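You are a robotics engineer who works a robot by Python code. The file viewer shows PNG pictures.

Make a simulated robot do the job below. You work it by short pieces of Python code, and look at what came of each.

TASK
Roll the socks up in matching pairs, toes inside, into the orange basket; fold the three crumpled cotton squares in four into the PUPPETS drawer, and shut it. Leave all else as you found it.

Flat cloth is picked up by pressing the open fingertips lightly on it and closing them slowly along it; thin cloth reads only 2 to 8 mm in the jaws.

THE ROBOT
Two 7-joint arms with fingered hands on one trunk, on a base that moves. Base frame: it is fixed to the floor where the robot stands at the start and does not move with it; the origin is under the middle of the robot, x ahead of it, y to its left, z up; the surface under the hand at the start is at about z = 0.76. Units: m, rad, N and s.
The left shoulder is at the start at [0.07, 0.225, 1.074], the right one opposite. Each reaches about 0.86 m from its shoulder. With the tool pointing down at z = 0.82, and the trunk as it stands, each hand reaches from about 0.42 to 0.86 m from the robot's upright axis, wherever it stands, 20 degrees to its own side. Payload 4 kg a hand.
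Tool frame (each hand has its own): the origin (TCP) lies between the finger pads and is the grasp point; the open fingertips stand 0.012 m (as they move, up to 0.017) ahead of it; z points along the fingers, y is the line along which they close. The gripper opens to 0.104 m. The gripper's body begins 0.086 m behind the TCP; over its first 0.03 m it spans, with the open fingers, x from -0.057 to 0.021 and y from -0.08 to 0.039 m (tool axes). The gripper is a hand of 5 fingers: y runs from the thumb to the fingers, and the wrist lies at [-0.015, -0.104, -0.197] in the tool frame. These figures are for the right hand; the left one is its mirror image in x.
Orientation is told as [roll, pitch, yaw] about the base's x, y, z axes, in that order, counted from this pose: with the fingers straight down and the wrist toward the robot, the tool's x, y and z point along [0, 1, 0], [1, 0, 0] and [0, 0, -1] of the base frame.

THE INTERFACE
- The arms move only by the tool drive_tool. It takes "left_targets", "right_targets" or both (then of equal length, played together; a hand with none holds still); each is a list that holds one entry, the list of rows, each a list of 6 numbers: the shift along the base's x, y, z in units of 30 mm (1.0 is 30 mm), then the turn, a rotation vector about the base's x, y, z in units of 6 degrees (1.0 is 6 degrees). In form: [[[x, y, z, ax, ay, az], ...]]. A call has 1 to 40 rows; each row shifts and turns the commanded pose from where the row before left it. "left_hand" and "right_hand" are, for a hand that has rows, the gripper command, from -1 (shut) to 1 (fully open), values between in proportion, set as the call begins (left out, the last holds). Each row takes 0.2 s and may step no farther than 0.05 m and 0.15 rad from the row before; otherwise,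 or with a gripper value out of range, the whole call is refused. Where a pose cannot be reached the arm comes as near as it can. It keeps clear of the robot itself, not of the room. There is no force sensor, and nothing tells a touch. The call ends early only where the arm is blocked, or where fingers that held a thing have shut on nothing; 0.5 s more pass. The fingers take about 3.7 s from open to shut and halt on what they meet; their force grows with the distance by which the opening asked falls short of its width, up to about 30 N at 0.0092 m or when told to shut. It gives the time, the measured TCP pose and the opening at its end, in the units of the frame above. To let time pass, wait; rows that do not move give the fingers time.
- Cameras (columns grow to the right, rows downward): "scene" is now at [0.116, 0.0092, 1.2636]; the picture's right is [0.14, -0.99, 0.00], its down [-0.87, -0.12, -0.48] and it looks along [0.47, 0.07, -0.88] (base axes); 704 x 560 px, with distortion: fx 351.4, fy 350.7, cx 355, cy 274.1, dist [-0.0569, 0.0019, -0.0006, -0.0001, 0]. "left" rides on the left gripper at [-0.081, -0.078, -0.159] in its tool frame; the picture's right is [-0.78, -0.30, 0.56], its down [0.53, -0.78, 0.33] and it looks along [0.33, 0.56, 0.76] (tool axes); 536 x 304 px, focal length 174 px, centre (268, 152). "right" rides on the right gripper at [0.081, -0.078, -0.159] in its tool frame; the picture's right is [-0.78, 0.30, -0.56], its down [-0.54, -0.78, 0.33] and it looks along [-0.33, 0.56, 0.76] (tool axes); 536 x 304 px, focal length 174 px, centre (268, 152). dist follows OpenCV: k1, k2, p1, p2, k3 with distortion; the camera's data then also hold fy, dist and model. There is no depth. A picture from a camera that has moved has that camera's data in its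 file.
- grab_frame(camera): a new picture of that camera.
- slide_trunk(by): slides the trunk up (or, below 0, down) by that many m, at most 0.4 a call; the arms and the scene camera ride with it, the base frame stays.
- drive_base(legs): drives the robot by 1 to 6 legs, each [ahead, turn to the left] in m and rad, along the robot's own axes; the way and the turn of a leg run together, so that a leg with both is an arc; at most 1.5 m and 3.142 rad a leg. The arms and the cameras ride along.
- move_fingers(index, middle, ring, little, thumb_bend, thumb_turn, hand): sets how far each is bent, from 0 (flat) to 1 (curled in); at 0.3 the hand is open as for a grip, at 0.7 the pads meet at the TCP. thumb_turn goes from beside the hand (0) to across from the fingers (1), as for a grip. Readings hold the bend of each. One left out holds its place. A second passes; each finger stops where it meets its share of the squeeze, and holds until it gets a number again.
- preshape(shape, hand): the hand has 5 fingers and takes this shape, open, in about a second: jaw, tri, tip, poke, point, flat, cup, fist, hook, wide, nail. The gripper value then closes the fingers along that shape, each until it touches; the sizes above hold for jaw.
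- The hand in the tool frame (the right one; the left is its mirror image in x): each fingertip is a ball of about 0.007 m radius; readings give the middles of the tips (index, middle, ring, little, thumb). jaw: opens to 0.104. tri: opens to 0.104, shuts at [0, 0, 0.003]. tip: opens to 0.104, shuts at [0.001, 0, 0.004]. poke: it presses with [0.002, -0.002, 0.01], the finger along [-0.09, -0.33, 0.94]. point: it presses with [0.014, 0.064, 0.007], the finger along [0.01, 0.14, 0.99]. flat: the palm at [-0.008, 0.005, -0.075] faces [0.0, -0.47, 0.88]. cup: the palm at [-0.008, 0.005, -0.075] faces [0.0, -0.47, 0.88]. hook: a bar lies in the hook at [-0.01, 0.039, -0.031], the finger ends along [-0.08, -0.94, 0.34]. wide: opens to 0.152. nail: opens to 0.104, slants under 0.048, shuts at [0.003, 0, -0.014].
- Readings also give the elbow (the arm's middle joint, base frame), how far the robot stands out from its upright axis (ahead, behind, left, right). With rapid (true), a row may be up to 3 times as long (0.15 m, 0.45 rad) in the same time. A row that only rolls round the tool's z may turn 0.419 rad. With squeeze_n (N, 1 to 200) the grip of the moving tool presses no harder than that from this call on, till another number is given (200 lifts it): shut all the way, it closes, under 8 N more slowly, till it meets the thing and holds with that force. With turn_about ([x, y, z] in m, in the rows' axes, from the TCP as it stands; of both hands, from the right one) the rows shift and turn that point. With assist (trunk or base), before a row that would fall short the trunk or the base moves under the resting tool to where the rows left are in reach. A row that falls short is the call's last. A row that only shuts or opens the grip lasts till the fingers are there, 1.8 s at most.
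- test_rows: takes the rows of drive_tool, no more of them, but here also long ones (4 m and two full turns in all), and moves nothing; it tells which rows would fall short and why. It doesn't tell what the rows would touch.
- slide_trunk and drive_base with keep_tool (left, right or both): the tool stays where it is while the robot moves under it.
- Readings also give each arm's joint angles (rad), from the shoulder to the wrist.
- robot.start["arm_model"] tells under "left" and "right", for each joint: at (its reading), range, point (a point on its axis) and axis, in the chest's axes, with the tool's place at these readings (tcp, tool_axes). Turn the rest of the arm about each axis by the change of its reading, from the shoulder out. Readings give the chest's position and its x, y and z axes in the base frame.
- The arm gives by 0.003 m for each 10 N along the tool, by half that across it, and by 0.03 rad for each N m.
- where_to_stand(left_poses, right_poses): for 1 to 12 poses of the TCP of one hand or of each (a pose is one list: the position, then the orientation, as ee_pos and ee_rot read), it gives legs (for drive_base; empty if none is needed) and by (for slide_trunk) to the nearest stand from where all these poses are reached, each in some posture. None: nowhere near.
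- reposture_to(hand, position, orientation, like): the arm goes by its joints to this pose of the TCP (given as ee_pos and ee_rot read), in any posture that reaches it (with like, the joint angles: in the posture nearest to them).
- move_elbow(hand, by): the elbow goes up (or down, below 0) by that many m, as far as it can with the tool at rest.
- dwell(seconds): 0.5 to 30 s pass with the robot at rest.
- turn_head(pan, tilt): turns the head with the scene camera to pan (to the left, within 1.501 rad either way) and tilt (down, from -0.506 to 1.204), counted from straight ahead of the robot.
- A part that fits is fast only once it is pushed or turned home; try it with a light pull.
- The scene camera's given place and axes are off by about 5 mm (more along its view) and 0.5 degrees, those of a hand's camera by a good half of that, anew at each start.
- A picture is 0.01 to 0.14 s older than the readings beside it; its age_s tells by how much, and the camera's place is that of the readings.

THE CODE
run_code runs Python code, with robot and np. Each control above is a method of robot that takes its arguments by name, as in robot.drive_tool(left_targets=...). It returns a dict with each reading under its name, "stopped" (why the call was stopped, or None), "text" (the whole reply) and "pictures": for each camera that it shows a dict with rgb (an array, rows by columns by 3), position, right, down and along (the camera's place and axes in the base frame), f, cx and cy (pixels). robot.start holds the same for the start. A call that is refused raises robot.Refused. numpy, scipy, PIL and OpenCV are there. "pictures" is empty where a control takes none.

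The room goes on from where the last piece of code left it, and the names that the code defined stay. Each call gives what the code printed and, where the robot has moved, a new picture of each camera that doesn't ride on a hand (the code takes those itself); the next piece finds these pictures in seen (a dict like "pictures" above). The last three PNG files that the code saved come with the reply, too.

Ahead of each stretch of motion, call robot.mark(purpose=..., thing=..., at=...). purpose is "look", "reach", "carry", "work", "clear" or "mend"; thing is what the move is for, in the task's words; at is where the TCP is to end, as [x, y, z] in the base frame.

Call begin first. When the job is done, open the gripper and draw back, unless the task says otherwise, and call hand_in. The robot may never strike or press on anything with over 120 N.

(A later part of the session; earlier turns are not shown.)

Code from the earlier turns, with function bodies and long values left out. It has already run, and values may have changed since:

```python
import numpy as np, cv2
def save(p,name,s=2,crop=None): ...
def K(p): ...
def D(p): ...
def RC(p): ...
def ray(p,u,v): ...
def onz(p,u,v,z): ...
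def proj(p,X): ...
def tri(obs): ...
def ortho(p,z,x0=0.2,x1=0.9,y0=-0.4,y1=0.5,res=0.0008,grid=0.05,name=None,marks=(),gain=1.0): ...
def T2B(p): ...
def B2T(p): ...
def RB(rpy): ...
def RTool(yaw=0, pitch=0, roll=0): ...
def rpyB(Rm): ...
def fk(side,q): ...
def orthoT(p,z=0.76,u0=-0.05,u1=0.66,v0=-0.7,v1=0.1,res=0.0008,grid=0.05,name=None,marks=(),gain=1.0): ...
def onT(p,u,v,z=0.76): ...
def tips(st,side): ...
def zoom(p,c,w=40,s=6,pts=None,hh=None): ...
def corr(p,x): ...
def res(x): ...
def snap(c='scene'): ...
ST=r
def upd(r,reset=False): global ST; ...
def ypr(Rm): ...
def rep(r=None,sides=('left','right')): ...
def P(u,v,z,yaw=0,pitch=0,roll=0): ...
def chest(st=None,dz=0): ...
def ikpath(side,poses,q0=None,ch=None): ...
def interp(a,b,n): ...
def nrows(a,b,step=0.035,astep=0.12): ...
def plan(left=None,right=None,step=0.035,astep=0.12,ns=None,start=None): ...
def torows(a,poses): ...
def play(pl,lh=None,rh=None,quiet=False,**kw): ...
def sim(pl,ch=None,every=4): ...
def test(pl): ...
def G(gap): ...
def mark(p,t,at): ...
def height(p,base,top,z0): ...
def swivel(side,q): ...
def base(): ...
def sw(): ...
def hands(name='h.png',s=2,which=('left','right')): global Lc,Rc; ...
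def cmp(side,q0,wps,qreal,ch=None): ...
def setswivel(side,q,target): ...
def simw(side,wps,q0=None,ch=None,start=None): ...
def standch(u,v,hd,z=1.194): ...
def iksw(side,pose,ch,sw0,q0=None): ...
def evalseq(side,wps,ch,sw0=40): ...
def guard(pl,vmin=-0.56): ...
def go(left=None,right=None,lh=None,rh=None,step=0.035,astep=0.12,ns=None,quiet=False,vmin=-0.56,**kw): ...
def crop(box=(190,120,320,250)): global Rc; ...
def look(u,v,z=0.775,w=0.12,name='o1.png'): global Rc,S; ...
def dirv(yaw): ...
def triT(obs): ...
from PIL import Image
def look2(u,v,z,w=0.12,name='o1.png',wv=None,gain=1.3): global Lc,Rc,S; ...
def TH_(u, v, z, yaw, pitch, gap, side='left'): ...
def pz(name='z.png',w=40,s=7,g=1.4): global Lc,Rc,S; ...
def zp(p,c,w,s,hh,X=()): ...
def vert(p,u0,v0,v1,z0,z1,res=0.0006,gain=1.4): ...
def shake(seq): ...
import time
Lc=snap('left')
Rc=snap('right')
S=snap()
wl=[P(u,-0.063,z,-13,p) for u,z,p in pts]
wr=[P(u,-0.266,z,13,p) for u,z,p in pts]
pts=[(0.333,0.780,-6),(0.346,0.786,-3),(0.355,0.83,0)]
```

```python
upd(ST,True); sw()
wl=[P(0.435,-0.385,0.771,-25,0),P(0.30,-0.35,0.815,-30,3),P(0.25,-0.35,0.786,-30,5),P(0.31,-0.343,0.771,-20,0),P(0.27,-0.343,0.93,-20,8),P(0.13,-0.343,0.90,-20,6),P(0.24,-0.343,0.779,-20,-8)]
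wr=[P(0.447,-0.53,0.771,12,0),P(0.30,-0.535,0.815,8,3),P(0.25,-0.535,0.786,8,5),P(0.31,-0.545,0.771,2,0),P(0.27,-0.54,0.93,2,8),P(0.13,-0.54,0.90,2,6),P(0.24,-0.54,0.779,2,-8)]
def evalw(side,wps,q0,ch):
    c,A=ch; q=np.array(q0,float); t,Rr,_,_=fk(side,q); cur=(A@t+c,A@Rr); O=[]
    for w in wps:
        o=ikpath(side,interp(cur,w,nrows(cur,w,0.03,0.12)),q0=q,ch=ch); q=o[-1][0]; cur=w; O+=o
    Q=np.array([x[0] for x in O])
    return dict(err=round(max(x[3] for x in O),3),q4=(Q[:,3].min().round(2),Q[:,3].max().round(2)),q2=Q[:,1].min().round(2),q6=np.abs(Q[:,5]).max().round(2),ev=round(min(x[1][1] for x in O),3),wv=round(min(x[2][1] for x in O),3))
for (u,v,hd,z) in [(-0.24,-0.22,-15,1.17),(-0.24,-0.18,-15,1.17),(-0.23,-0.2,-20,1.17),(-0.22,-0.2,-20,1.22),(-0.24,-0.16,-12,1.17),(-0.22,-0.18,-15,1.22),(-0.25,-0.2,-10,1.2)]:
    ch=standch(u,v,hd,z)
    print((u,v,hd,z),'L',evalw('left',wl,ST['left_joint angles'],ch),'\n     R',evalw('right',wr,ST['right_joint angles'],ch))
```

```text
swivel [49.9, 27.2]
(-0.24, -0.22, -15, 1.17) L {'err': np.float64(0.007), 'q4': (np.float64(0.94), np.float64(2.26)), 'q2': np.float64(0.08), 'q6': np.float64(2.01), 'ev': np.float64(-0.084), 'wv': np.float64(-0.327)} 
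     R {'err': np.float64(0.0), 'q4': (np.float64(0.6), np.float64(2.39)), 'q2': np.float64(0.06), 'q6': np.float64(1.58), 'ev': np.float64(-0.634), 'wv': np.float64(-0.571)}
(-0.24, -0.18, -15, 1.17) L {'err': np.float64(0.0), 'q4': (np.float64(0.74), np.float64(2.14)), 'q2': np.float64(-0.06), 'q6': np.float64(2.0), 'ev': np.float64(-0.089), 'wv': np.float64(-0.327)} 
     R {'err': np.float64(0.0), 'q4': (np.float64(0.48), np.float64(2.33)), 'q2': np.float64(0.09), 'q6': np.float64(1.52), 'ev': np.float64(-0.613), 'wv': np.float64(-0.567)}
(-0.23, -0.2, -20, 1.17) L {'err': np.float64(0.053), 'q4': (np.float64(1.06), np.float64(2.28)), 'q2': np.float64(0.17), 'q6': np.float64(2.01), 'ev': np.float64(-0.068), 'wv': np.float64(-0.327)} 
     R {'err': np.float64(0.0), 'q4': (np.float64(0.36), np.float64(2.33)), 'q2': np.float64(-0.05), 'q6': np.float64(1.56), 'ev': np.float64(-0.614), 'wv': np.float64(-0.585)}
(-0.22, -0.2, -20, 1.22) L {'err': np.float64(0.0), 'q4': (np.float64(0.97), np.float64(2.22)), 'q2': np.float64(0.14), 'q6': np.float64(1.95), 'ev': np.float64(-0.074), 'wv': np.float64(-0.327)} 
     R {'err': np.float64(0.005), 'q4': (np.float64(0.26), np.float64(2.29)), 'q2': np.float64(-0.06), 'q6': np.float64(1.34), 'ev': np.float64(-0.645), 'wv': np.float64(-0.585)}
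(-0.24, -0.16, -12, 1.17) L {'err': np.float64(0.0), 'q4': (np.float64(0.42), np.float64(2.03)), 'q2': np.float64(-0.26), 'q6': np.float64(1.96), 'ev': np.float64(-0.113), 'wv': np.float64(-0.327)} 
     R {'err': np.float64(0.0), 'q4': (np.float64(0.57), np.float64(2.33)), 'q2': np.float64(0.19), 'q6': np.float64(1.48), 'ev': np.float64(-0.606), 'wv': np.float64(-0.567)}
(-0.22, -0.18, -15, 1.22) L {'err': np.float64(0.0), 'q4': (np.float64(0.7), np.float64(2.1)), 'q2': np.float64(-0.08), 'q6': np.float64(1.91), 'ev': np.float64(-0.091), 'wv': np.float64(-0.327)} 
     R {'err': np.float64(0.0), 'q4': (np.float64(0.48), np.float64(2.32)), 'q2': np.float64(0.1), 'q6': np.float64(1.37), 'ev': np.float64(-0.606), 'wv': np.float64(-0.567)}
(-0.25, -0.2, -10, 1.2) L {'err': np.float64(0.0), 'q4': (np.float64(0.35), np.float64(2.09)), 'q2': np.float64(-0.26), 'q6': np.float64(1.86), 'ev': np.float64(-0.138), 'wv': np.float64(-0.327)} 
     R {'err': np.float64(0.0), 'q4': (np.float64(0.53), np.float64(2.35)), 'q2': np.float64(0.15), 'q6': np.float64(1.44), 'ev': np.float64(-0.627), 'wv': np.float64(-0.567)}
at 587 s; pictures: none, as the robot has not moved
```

```python
wl=[P(0.435,-0.385,0.771,-25,0),P(0.31,-0.35,0.815,-30,3),P(0.27,-0.35,0.786,-30,5),P(0.33,-0.343,0.771,-20,0),P(0.29,-0.343,0.93,-20,8),P(0.20,-0.343,0.895,-20,6),P(0.31,-0.343,0.779,-20,-8)]
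wr=[P(0.447,-0.53,0.771,10,0),P(0.31,-0.535,0.815,6,3),P(0.27,-0.535,0.786,6,5),P(0.33,-0.545,0.771,2,0),P(0.29,-0.54,0.93,2,8),P(0.20,-0.54,0.895,2,6),P(0.31,-0.54,0.779,2,-8)]
import itertools
res_=[]
for swv in (4,10):
    qr=setswivel('right',ST['right_joint angles'],swv)
    for u,v,hd,z in itertools.product((-0.22,-0.25),(-0.14,-0.18,-0.22),(-8,-13,-18),(1.17,)):
        ch=standch(u,v,hd,z); a=evalw('left',wl,ST['left_joint angles'],ch); b=evalw('right',wr,qr,ch)
        print(swv,(u,v,hd,z),'L err %.3f q4 %.2f q2 %.2f q6 %.2f'%(a['err'],a['q4'][0],a['q2'],a['q6']),'| R err %.3f q4 %.2f-%.2f q2 %.2f ev %.3f'%(b['err'],*b['q4'],b['q2'],b['ev']))
```

```text
4 (-0.22, -0.14, -8, 1.17) L err 0.089 q4 0.30 q2 -0.39 q6 1.78 | R err 0.000 q4 0.87-2.18 q2 0.09 ev -0.497
4 (-0.22, -0.14, -13, 1.17) L err 0.000 q4 0.54 q2 -0.24 q6 1.83 | R err 0.000 q4 0.70-2.13 q2 0.07 ev -0.492
4 (-0.22, -0.14, -18, 1.17) L err 0.000 q4 0.77 q2 -0.07 q6 1.88 | R err 0.000 q4 0.45-2.07 q2 0.02 ev -0.486
4 (-0.22, -0.18, -8, 1.17) L err 0.000 q4 0.61 q2 -0.24 q6 1.81 | R err 0.000 q4 0.96-2.26 q2 0.08 ev -0.513
4 (-0.22, -0.18, -13, 1.17) L err 0.000 q4 0.81 q2 -0.08 q6 1.86 | R err 0.000 q4 0.81-2.20 q2 0.06 ev -0.508
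4 (-0.22, -0.18, -18, 1.17) L err 0.000 q4 0.97 q2 0.06 q6 1.90 | R err 0.000 q4 0.61-2.14 q2 -0.03 ev -0.501
4 (-0.22, -0.22, -8, 1.17) L err 0.000 q4 0.84 q2 -0.08 q6 1.82 | R err 0.000 q4 1.03-2.32 q2 0.06 ev -0.527
4 (-0.22, -0.22, -13, 1.17) L err 0.000 q4 1.00 q2 0.05 q6 1.87 | R err 0.000 q4 0.89-2.26 q2 0.01 ev -0.522
4 (-0.22, -0.22, -18, 1.17) L err 0.000 q4 1.13 q2 0.18 q6 1.90 | R err 0.000 q4 0.71-2.19 q2 -0.08 ev -0.518
4 (-0.25, -0.14, -8, 1.17) L err 0.102 q4 0.21 q2 -0.40 q6 1.68 | R err 0.000 q4 0.59-2.09 q2 0.08 ev -0.495
4 (-0.25, -0.14, -13, 1.17) L err 0.022 q4 0.23 q2 -0.32 q6 1.75 | R err 0.001 q4 0.16-2.04 q2 0.07 ev -0.491
4 (-0.25, -0.14, -18, 1.17) L err 0.000 q4 0.50 q2 -0.16 q6 1.81 | R err 2.264 q4 0.03-1.39 q2 -0.02 ev -0.691
4 (-0.25, -0.18, -8, 1.17) L err 0.046 q4 0.23 q2 -0.35 q6 1.73 | R err 0.000 q4 0.72-2.17 q2 0.07 ev -0.511
4 (-0.25, -0.18, -13, 1.17) L err 0.000 q4 0.56 q2 -0.16 q6 1.79 | R err 0.000 q4 0.48-2.10 q2 0.04 ev -0.506
4 (-0.25, -0.18, -18, 1.17) L err 0.000 q4 0.78 q2 0.01 q6 1.83 | R err 0.010 q4 0.23-2.04 q2 -0.06 ev -0.515
4 (-0.25, -0.22, -8, 1.17) L err 0.000 q4 0.59 q2 -0.17 q6 1.75 | R err 0.000 q4 0.81-2.22 q2 0.06 ev -0.526
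4 (-0.25, -0.22, -13, 1.17) L err 0.000 q4 0.80 q2 -0.00 q6 1.79 | R err 0.000 q4 0.60-2.16 q2 -0.01 ev -0.521
4 (-0.25, -0.22, -18, 1.17) L err 0.000 q4 0.97 q2 0.14 q6 1.83 | R err 2.430 q4 0.03-1.41 q2 -0.13 ev -0.770
10 (-0.22, -0.14, -8, 1.17) L err 0.089 q4 0.30 q2 -0.39 q6 1.78 | R err 0.000 q4 0.87-2.18 q2 0.15 ev -0.523
10 (-0.22, -0.14, -13, 1.17) L err 0.000 q4 0.54 q2 -0.24 q6 1.83 | R err 0.000 q4 0.70-2.13 q2 0.14 ev -0.516
10 (-0.22, -0.14, -18, 1.17) L err 0.000 q4 0.77 q2 -0.07 q6 1.88 | R err 0.000 q4 0.45-2.07 q2 0.04 ev -0.509
10 (-0.22, -0.18, -8, 1.17) L err 0.000 q4 0.61 q2 -0.24 q6 1.81 | R err 0.000 q4 0.96-2.26 q2 0.15 ev -0.540
10 (-0.22, -0.18, -13, 1.17) L err 0.000 q4 0.81 q2 -0.08 q6 1.86 | R err 0.000 q4 0.81-2.20 q2 0.10 ev -0.534
10 (-0.22, -0.18, -18, 1.17) L err 0.000 q4 0.97 q2 0.06 q6 1.90 | R err 0.000 q4 0.61-2.14 q2 0.00 ev -0.526
10 (-0.22, -0.22, -8, 1.17) L err 0.000 q4 0.84 q2 -0.08 q6 1.82 | R err 0.000 q4 1.03-2.32 q2 0.13 ev -0.556
10 (-0.22, -0.22, -13, 1.17) L err 0.000 q4 1.00 q2 0.05 q6 1.87 | R err 0.000 q4 0.89-2.26 q2 0.05 ev -0.549
10 (-0.22, -0.22, -18, 1.17) L err 0.000 q4 1.13 q2 0.18 q6 1.90 | R err 0.000 q4 0.71-2.19 q2 -0.04 ev -0.542
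10 (-0.25, -0.14, -8, 1.17) L err 0.102 q4 0.21 q2 -0.40 q6 1.68 | R err 0.000 q4 0.59-2.09 q2 0.15 ev -0.520
10 (-0.25, -0.14, -13, 1.17) L err 0.022 q4 0.23 q2 -0.32 q6 1.75 | R err 0.001 q4 0.16-2.04 q2 0.09 ev -0.515
10 (-0.25, -0.14, -18, 1.17) L err 0.000 q4 0.50 q2 -0.16 q6 1.81 | R err 2.388 q4 0.03-1.39 q2 -0.02 ev -0.702
10 (-0.25, -0.18, -8, 1.17) L err 0.046 q4 0.23 q2 -0.35 q6 1.73 | R err 0.000 q4 0.72-2.17 q2 0.14 ev -0.537
10 (-0.25, -0.18, -13, 1.17) L err 0.000 q4 0.56 q2 -0.16 q6 1.79 | R err 0.000 q4 0.48-2.10 q2 0.06 ev -0.531
10 (-0.25, -0.18, -18, 1.17) L err 0.000 q4 0.78 q2 0.01 q6 1.83 | R err 0.010 q4 0.23-2.04 q2 -0.05 ev -0.543
10 (-0.25, -0.22, -8, 1.17) L err 0.000 q4 0.59 q2 -0.17 q6 1.75 | R err 0.000 q4 0.81-2.22 q2 0.11 ev -0.554
10 (-0.25, -0.22, -13, 1.17) L err 0.000 q4 0.80 q2 -0.00 q6 1.79 | R err 0.000 q4 0.60-2.16 q2 0.01 ev -0.547
10 (-0.25, -0.22, -18, 1.17) L err 0.000 q4 0.97 q2 0.14 q6 1.83 | R err 2.226 q4 0.03-1.41 q2 -0.12 ev -0.763
at 587 s; pictures: none, as the robot has not moved
```

```python
mark('reach','green cotton square',P(0.447,-0.53,0.771))
go([P(0.31,-0.10,0.895,-15,2)],[P(0.345,-0.275,0.895,20,2)],lh=G(0.04),rh=G(0.04),step=0.03,quiet=True)
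def elbow_to(side,target):
    q=np.array(ST[side+'_joint angles']); q2=setswivel(side,q,target)
    dz=float(fk(side,q2)[2][3][2]-fk(side,q)[2][3][2]); print('dz',round(dz,4))
    upd(robot.move_elbow(hand=side,by=round(dz,4)),True); sw()
elbow_to('right',8)
upd(robot.drive_base(legs=[[-0.12,0.70],[-0.12,-0.91]]),True); print(ST['stopped'],base()); rep()
```

```text
dz -0.0253
swivel [47.8, 14.7]
None (array([-0.4845, -0.1488]), -12.39)
left T [ 0.0702 -0.2892  0.8939] ypr [-27.4   2.3  -0.1] err [0. 0. 0.] gap 0.0413 elb [-0.118  0.062  1.01 ] q [0.824, 0.227, -1.026, 1.63, 0.342, -1.379, 0.794]
right T [ 0.0673 -0.4671  0.8941] ypr [ 7.3  1.8 -0.1] err [0. 0. 0.] gap 0.0395 elb [-0.317 -0.482  0.946] q [0.482, 0.208, -0.141, 1.662, 0.391, -1.438, -0.14]
t 593.4 chest [-0.2154, 0.0516, 1.2236]
at 593 s; pictures: scene
```

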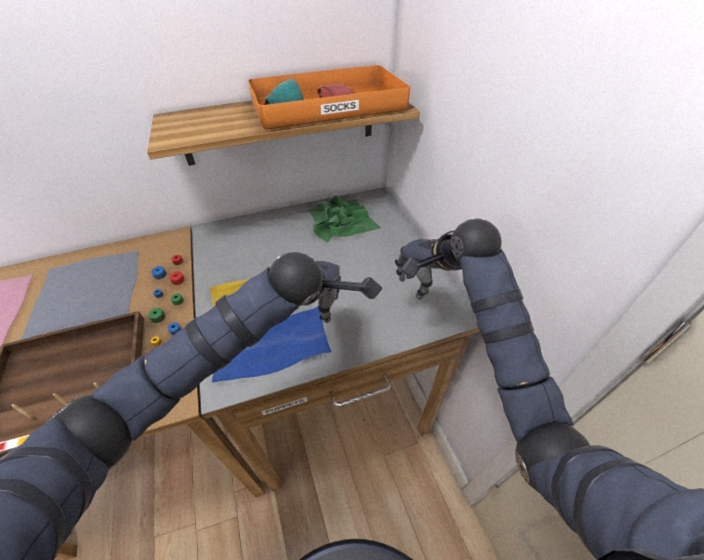

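```python
Sd=snap()   # good view of the drawer front
upd(robot.move_elbow(hand='right',by=-0.015),True); sw()
ch=standch(-0.236,-0.203,-12.4,1.184)
print(evalw('right',wr,ST['right_joint angles'],ch),evalw('left',wl,ST['left_joint angles'],ch))
Image.fromarray(zoom(Sd,(345,395),140,4,hh=70)).save('z.png')
```

```text
swivel [47.7, 11.4]
{'err': np.float64(0.0), 'q4': (np.float64(0.69), np.float64(2.18)), 'q2': np.float64(0.05), 'q6': np.float64(1.62), 'ev': np.float64(-0.534), 'wv': np.float64(-0.564)} {'err': np.float64(0.0), 'q4': (np.float64(0.75), np.float64(2.04)), 'q2': np.float64(-0.06), 'q6': np.float64(1.79), 'ev': np.float64(-0.096), 'wv': np.float64(-0.327)}
at 594 s; pictures: scene, z.png
```

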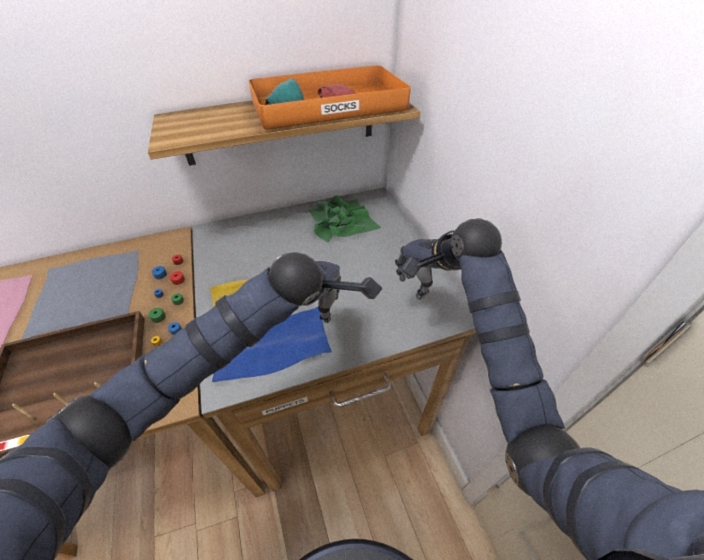

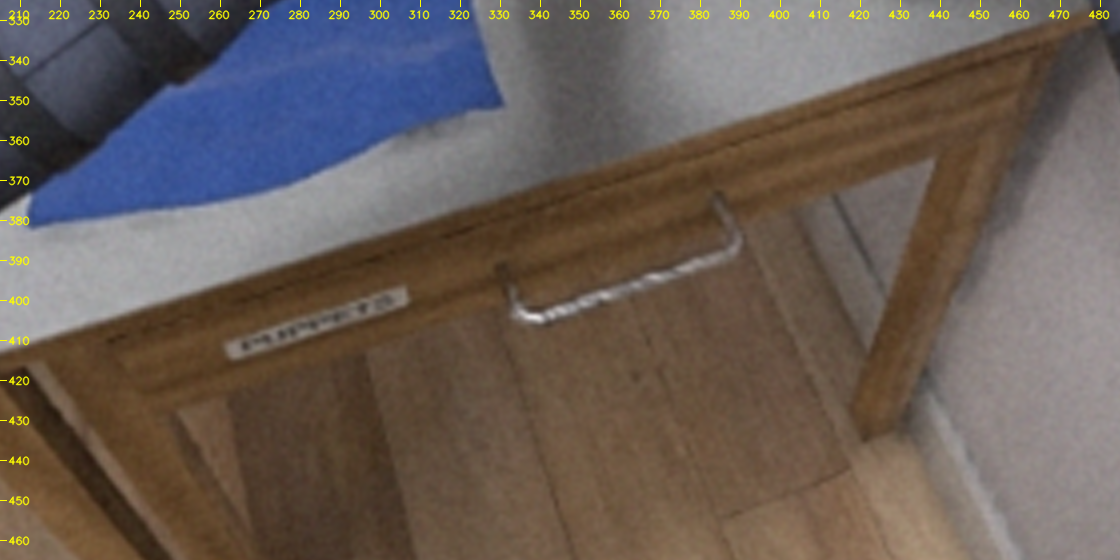

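```python
upd(robot.drive_base(legs=[[0.254,0]]),True); print(ST['stopped'],base())
upd(robot.slide_trunk(by=-0.04),True); rep(); sw()
look2(0.48,-0.46,0.760,0.12,wv=0.13,gain=1.5); hands()
```

```text
None (array([-0.2379, -0.2035]), -12.5)
left T [ 0.3195 -0.3436  0.8549] ypr [-27.3   2.3  -0.1] err [0. 0. 0.] gap 0.0413 elb [0.131 0.007 0.971] q [0.826, 0.225, -1.026, 1.63, 0.342, -1.379, 0.794]
right T [ 0.3167 -0.5218  0.8551] ypr [ 7.3  1.8 -0.1] err [0. 0. 0.] gap 0.0395 elb [-0.064 -0.523  0.904] q [0.478, 0.164, -0.096, 1.662, 0.356, -1.456, -0.183]
t 597.6 chest [0.0383, 0.0749, 1.1839]
swivel [47.7, 11.4]
at 598 s; pictures: scene, o1.png, h.png
```

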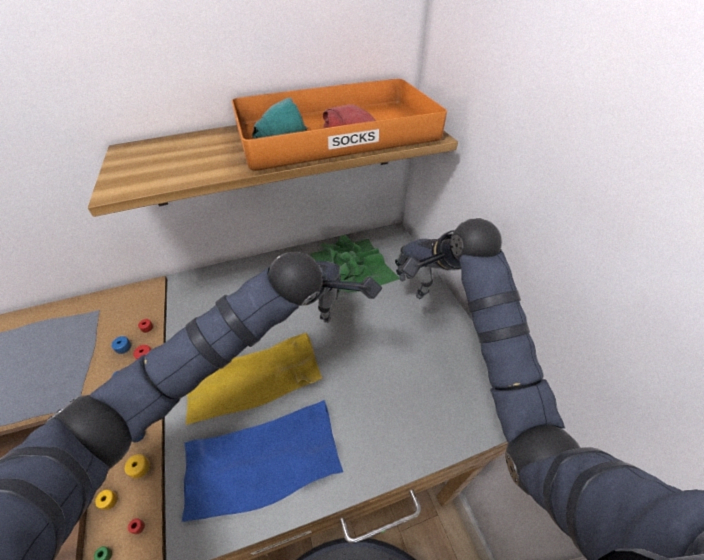

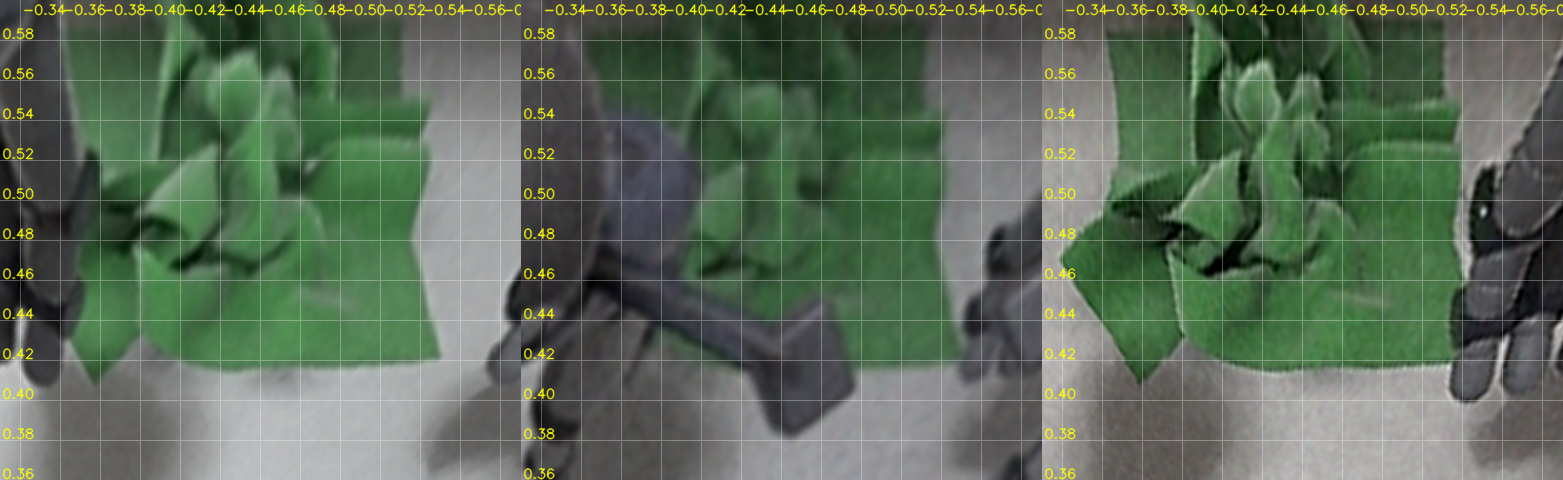

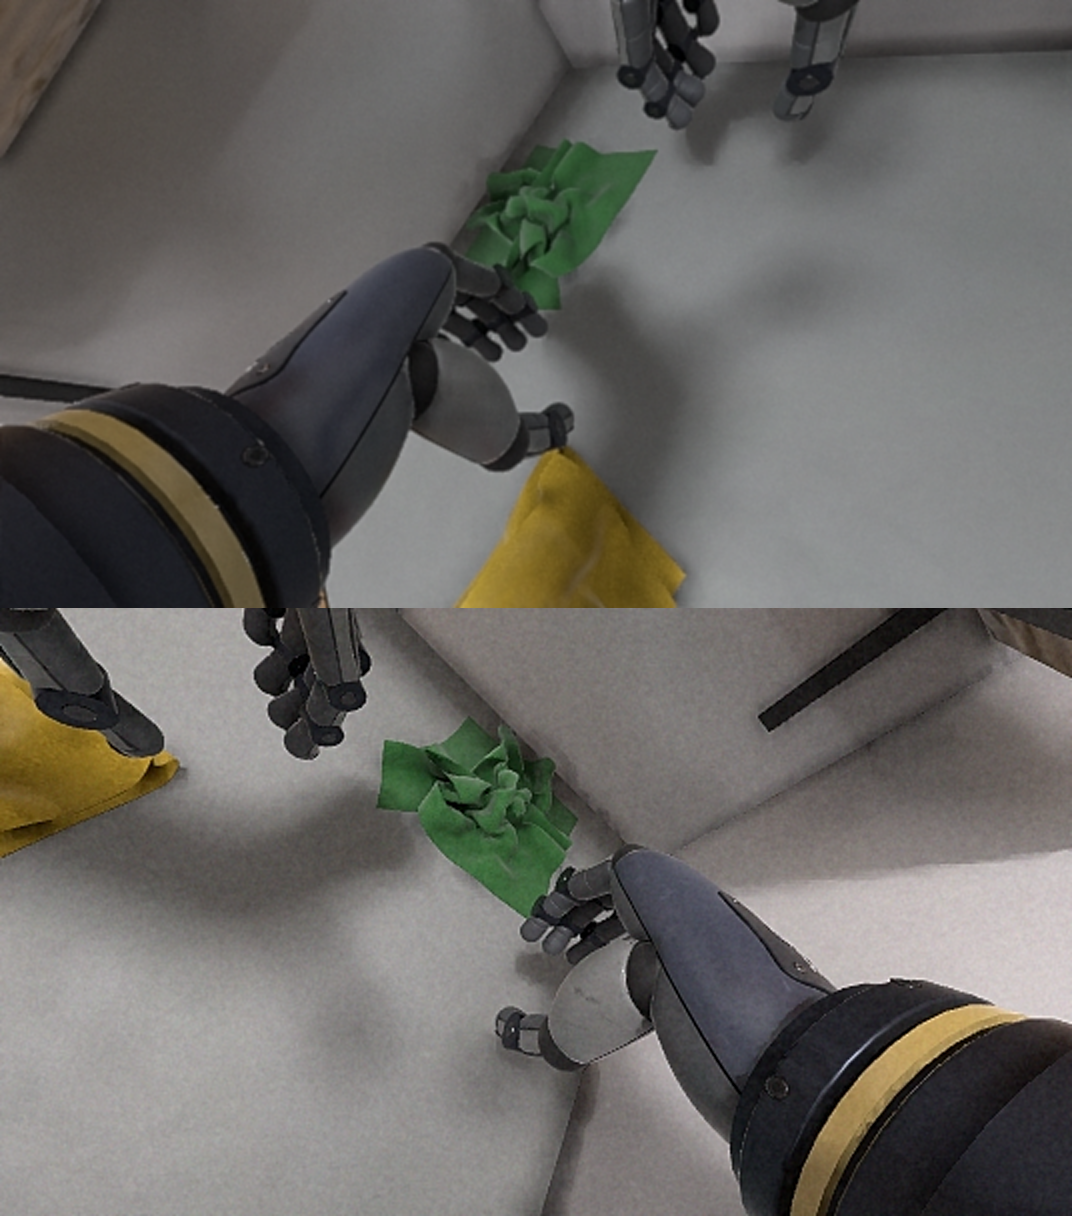

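```python
lp=TH_(0.4215,-0.3765,0.7700,-5,0,0.038)
wl=[TH_(0.418,-0.374,0.812,-7,0,0.038),lp]; wr=[P(0.33,-0.53,0.835,14,1),P(0.345,-0.535,0.825,18,0)]
simw('left',wl); simw('right',wr); test(plan(wl,wr,0.025))
mark('reach','green cotton square',lp)
go(wl,wr,lh=G(0.038),step=[0.03,0.014])
hands(); look2(0.46,-0.45,0.760,0.10,wv=0.13,gain=1.5)
```

```text
[ 0.444 -0.377  0.812] [-7. -0.  0.] q [ 1.03 -0.12 -0.97  0.76  0.24 -1.14  0.91] sw 44.8 elb [ 0.14 -0.11  1.03] minv -0.110 wr [ 0.34 -0.35  1.01] 
  [ 0.448 -0.379  0.77 ] [-5. -0.  0.] q [ 1.03 -0.19 -0.99  0.55  0.21 -0.99  0.96] sw 44.7 elb [ 0.13 -0.13  1.03] minv -0.134 wr [ 0.35 -0.35  0.97] 
  [ 0.33  -0.53   0.835] [14.  1.  0.] q [ 0.52  0.19 -0.1   1.52  0.46 -1.4  -0.33] sw 12.9 elb [-0.06 -0.53  0.91] minv -0.533 wr [ 0.23 -0.57  1.03] 
  [ 0.345 -0.535  0.825] [18. -0.  0.] q [ 0.58  0.2  -0.11  1.4   0.51 -1.37 -0.42] sw 13.6 elb [-0.04 -0.54  0.92] minv -0.538 wr [ 0.25 -0.58  1.02] 
every row is in reach
left T [ 0.4472 -0.3793  0.7722] ypr [-5.2 -0.2 -0.2] err [-0.6 -0.5  2.2] gap 0.0385 elb [ 0.146 -0.127  1.04 ] q [1.091, -0.159, -1.225, 0.559, 0.421, -0.977, 1.035]
right T [ 0.3446 -0.5349  0.8247] ypr [17.7 -0.   0.2] err [-0.4  0.1 -0.3] gap 0.0395 elb [-0.043 -0.55   0.926] q [0.583, 0.236, -0.164, 1.4, 0.552, -1.347, -0.377]
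t 599.9 chest [0.0379, 0.0749, 1.1834]
at 600 s; pictures: scene, h.png, o1.png
```

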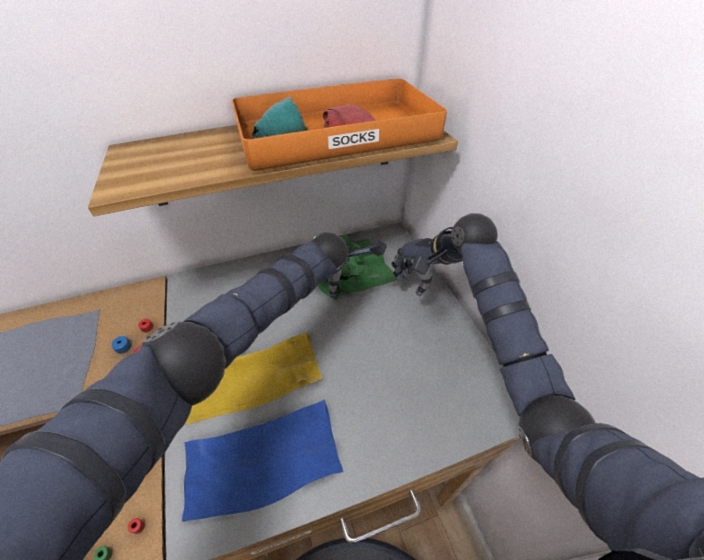

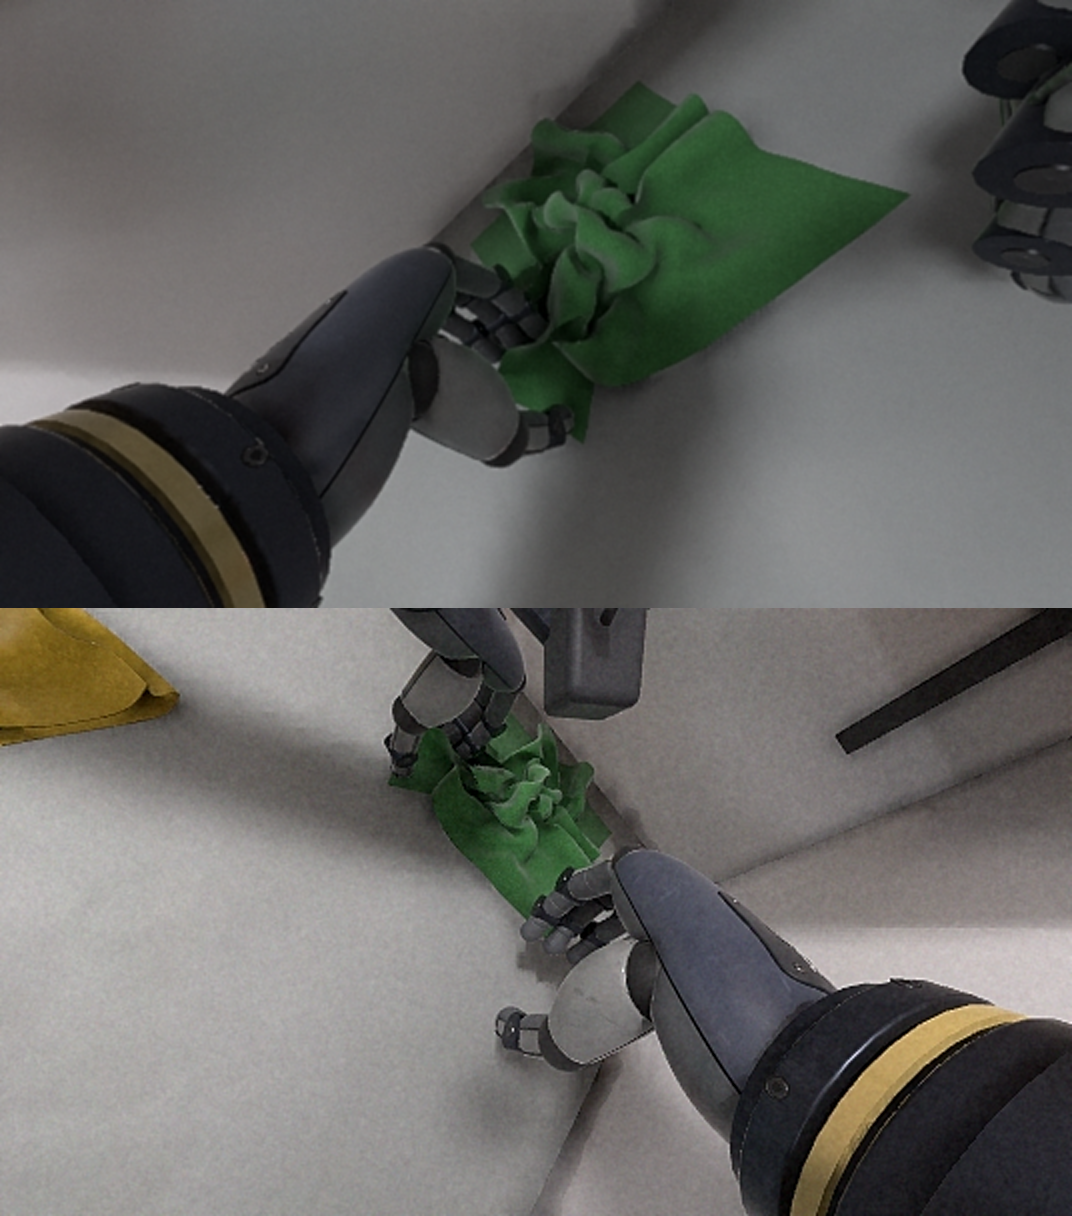

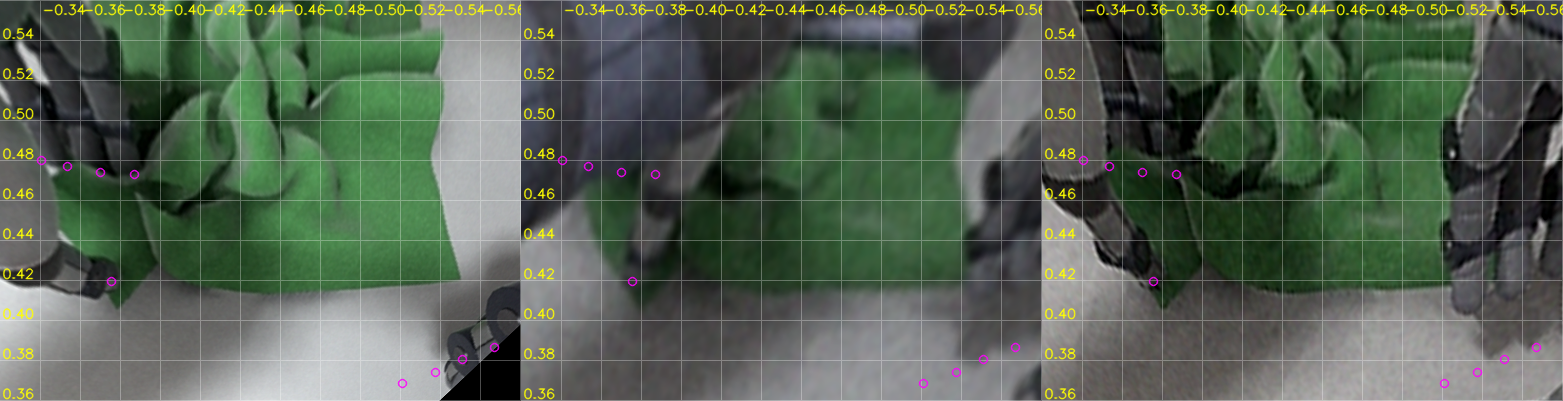

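```python
go(left=[P(0.447,-0.374,0.7712,-5,0),P(0.447,-0.374,0.7712,-5,0)],lh=-1,ns=[2,5],squeeze_n=15)
print(ST['left_fingertips'])
go(left=[P(0.443,-0.366,0.788,-10,0),P(0.432,-0.338,0.80,-26,0)],step=[0.009,0.014],astep=0.09)
sw(); hands(); look2(0.46,-0.44,0.760,0.10,wv=0.14,gain=1.5)
```

```text
left T [ 0.4475 -0.3741  0.7732] ypr [-5.1 -0.  -0.2] err [ 0.5 -0.1  2. ] gap 0.0 elb [ 0.152 -0.116  1.042] q [1.105, -0.122, -1.302, 0.607, 0.475, -0.984, 1.075]
t 601.8 chest [0.038, 0.0748, 1.1839]
[[-0.0055, 0.0062, 0.0057], [0.0111, 0.0045, 0.0055], [0.0281, -0.001, 0.0012], [0.0433, 0.002, -0.0122], [0.0011, -0.0095, 0.0046]]
left T [ 0.4316 -0.3381  0.7991] ypr [-26.1  -0.   -0.1] err [-0.4 -0.1 -0.9] gap 0.0 elb [ 0.177 -0.021  1.044] q [1.117, 0.178, -1.361, 1.037, 0.693, -0.934, 0.766]
t 603.9 chest [0.0386, 0.0749, 1.1837]
swivel [71.2, 17.4]
at 604 s; pictures: scene, h.png, o1.png
```

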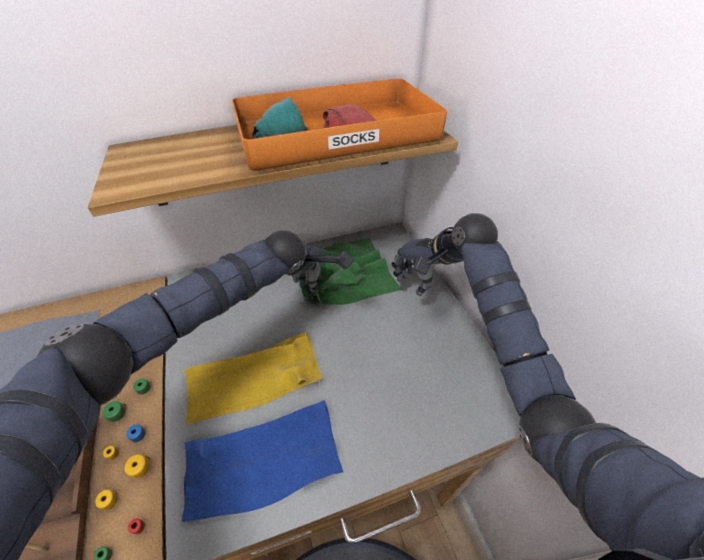

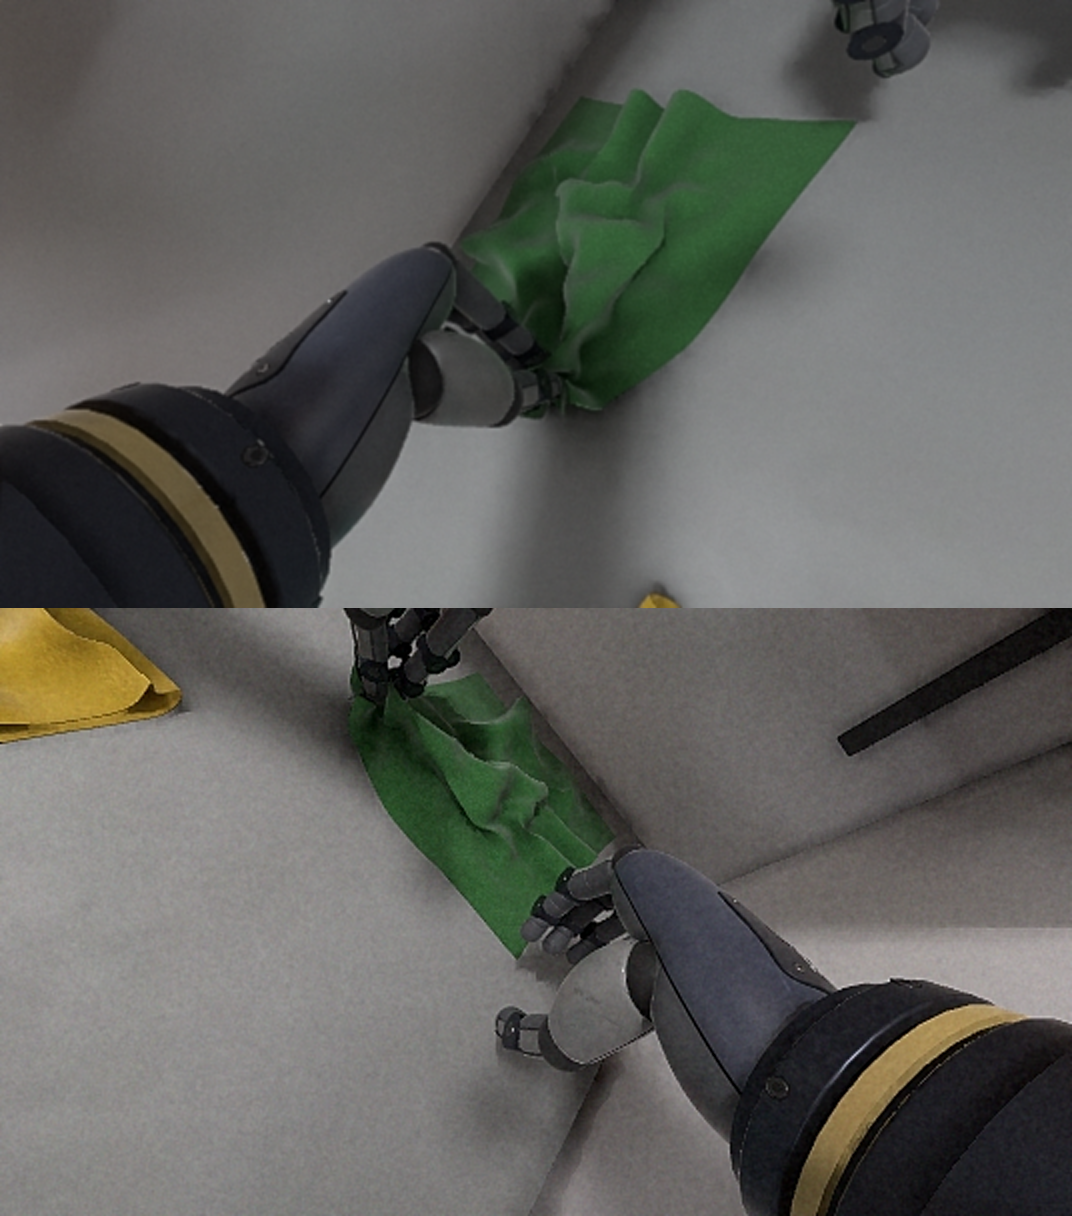

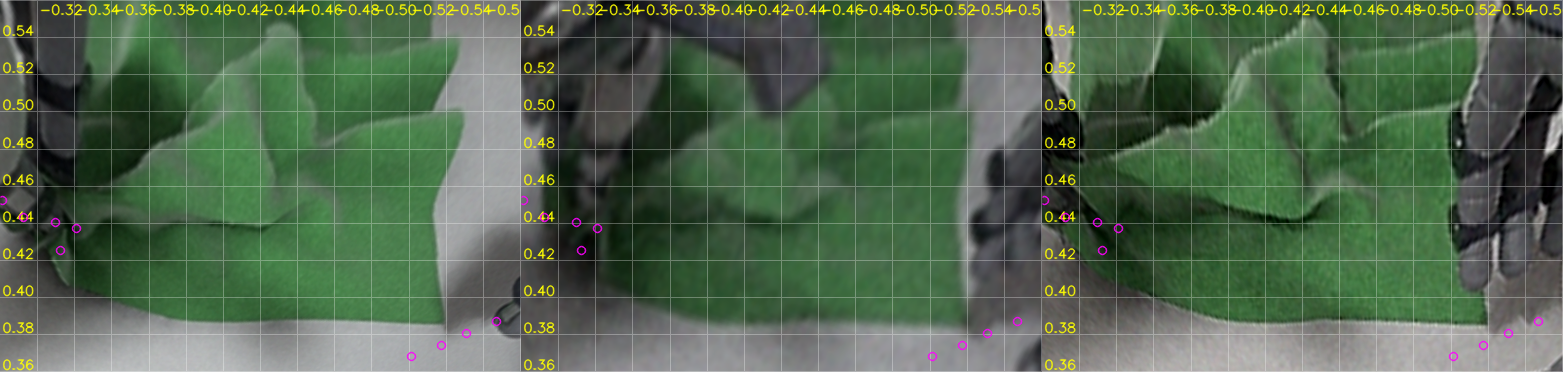

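```python
upd(robot.move_elbow(hand='right',by=-0.025),True); sw()
rp=TH_(0.3965,-0.527,0.7700,19,0,0.04)
wr=[TH_(0.394,-0.528,0.80,19,0,0.04),rp]; wl=[P(0.43,-0.341,0.799,-27,0),P(0.428,-0.343,0.797,-28,0)]
simw('right',wr+[P(0.37,-0.52,0.83,14,4),P(0.28,-0.52,0.812,10,3),P(0.255,-0.525,0.786,10,5),P(0.31,-0.545,0.771,2,0)]); test(plan(wl,wr,0.025))
mark('reach','green cotton square',rp)
go(wl,wr,step=[0.028,0.012])
hands('h0.png')
go([P(0.424,-0.35,0.797,-28,0)],[rp],rh=-1,ns=[8],squeeze_n=15)
print(ST['right_fingertips']); sw()
mark('carry','green cotton square',P(0.26,-0.525,0.786))
go([P(0.415,-0.35,0.803,-28,0),P(0.375,-0.35,0.83,-29,4)],[P(0.417,-0.518,0.79,18,0),P(0.375,-0.522,0.83,14,4)],step=[0.008,0.018])
sw(); hands()
```

```text
swivel [71.3, 17.4]
  [ 0.42  -0.519  0.8  ] [19. -0.  0.] q [ 0.81  0.13 -0.22  0.94  0.54 -1.14 -0.49] sw 14.6 elb [ 0.02 -0.53  0.97] minv -0.547 wr [ 0.33 -0.57  1.  ] 
  [ 0.423 -0.518  0.77 ] [19. -0.  0.] q [ 0.81  0.11 -0.22  0.83  0.55 -1.05 -0.54] sw 14.2 elb [ 0.02 -0.52  0.97] minv -0.525 wr [ 0.33 -0.57  0.97] 
  [ 0.37 -0.52  0.83] [14.  4.  0.] q [ 0.59  0.19 -0.17  1.38  0.49 -1.26 -0.31] sw 15.2 elb [-0.04 -0.54  0.93] minv -0.536 wr [ 0.26 -0.56  1.02] 
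  [ 0.28  -0.52   0.812] [10.  3.  0.] q [ 0.32  0.25 -0.12  1.74  0.44 -1.34 -0.2 ] sw 17.1 elb [-0.12 -0.54  0.89] minv -0.538 wr [ 0.17 -0.55  1.  ] 
  [ 0.255 -0.525  0.786] [10.  5.  0.] q [ 0.2   0.27 -0.09  1.79  0.47 -1.24 -0.23] sw 18.4 elb [-0.16 -0.54  0.87] minv -0.538 wr [ 0.14 -0.56  0.97] 
  [ 0.31  -0.545  0.771] [ 2. -0.  0.] q [ 0.39  0.2  -0.12  1.52  0.33 -1.24 -0.14] sw 14.7 elb [-0.09 -0.53  0.89] minv -0.535 wr [ 0.21 -0.56  0.97] 
every row is in reach
left T [ 0.428  -0.3431  0.7969] ypr [-27.9  -0.    0. ] err [-0.  -0.1 -0.1] gap 0.0 elb [ 0.176 -0.023  1.043] q [1.114, 0.171, -1.363, 1.028, 0.703, -0.918, 0.735]
right T [ 0.423  -0.5176  0.7723] ypr [18.9  0.2  0. ] err [0.5 0.4 2.3] gap 0.0403 elb [ 0.02  -0.536  0.976] q [0.824, 0.164, -0.347, 0.84, 0.644, -1.018, -0.478]
t 605.9 chest [0.038, 0.075, 1.184]
left T [ 0.4236 -0.3503  0.7971] ypr [-27.9  -0.    0. ] err [-0.4 -0.3  0.1] gap 0.0 elb [ 0.176 -0.028  1.042] q [1.112, 0.155, -1.365, 1.028, 0.691, -0.927, 0.749]
right T [ 0.4239 -0.5173  0.774 ] ypr [18.9  0.4  0. ] err [1.4 0.7 4. ] gap 0.0 elb [ 0.02  -0.536  0.976] q [0.824, 0.164, -0.346, 0.841, 0.644, -1.018, -0.478]
t 608.0 chest [0.0378, 0.0751, 1.184]
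[[0.0058, 0.0082, 0.0052], [-0.0099, 0.0056, 0.0061], [-0.0272, 0.0001, 0.0011], [-0.0424, 0.0016, -0.0123], [-0.0003, -0.009, 0.0046]]
swivel [70.8, 22.2]
Traceback (most recent call last):
  File "code158", line 11, in <module>
    go([P(0.415,-0.35,0.803,-28,0),P(0.375,-0.35,0.83,-29,4)],[P(0.417,-0.518,0.79,18,0),P(0.375,-0.522,0.83,14,4)],step=[0.008,0.018])
    ~~^^^^^^^^^^^^^^^^^^^^^^^^^^^^^^^^^^^^^^^^^^^^^^^^^^^^^^^^^^^^^^^^^^^^^^^^^^^^^^^^^^^^^^^^^^^^^^^^^^^^^^^^^^^^^^^^^^^^^^^^^^^^^^^^^
  File "code30", line 10, in go
    pl=plan(left,right,step,astep,ns); guard(pl,vmin); return play(pl,lh,rh,quiet,**kw)
                                       ~~~~~^^^^^^^^^
  File "code30", line 5, in guard
    if m<vmin or e>2e-3: raise RuntimeError('right elbow v %.3f err %.3f'%(m,e))
                         ^^^^^^^^^^^^^^^^^^^^^^^^^^^^^^^^^^^^^^^^^^^^^^^^^^^^^^^
RuntimeError: right elbow v -0.562 err 0.000
at 608 s; pictures: scene, h0.png
```

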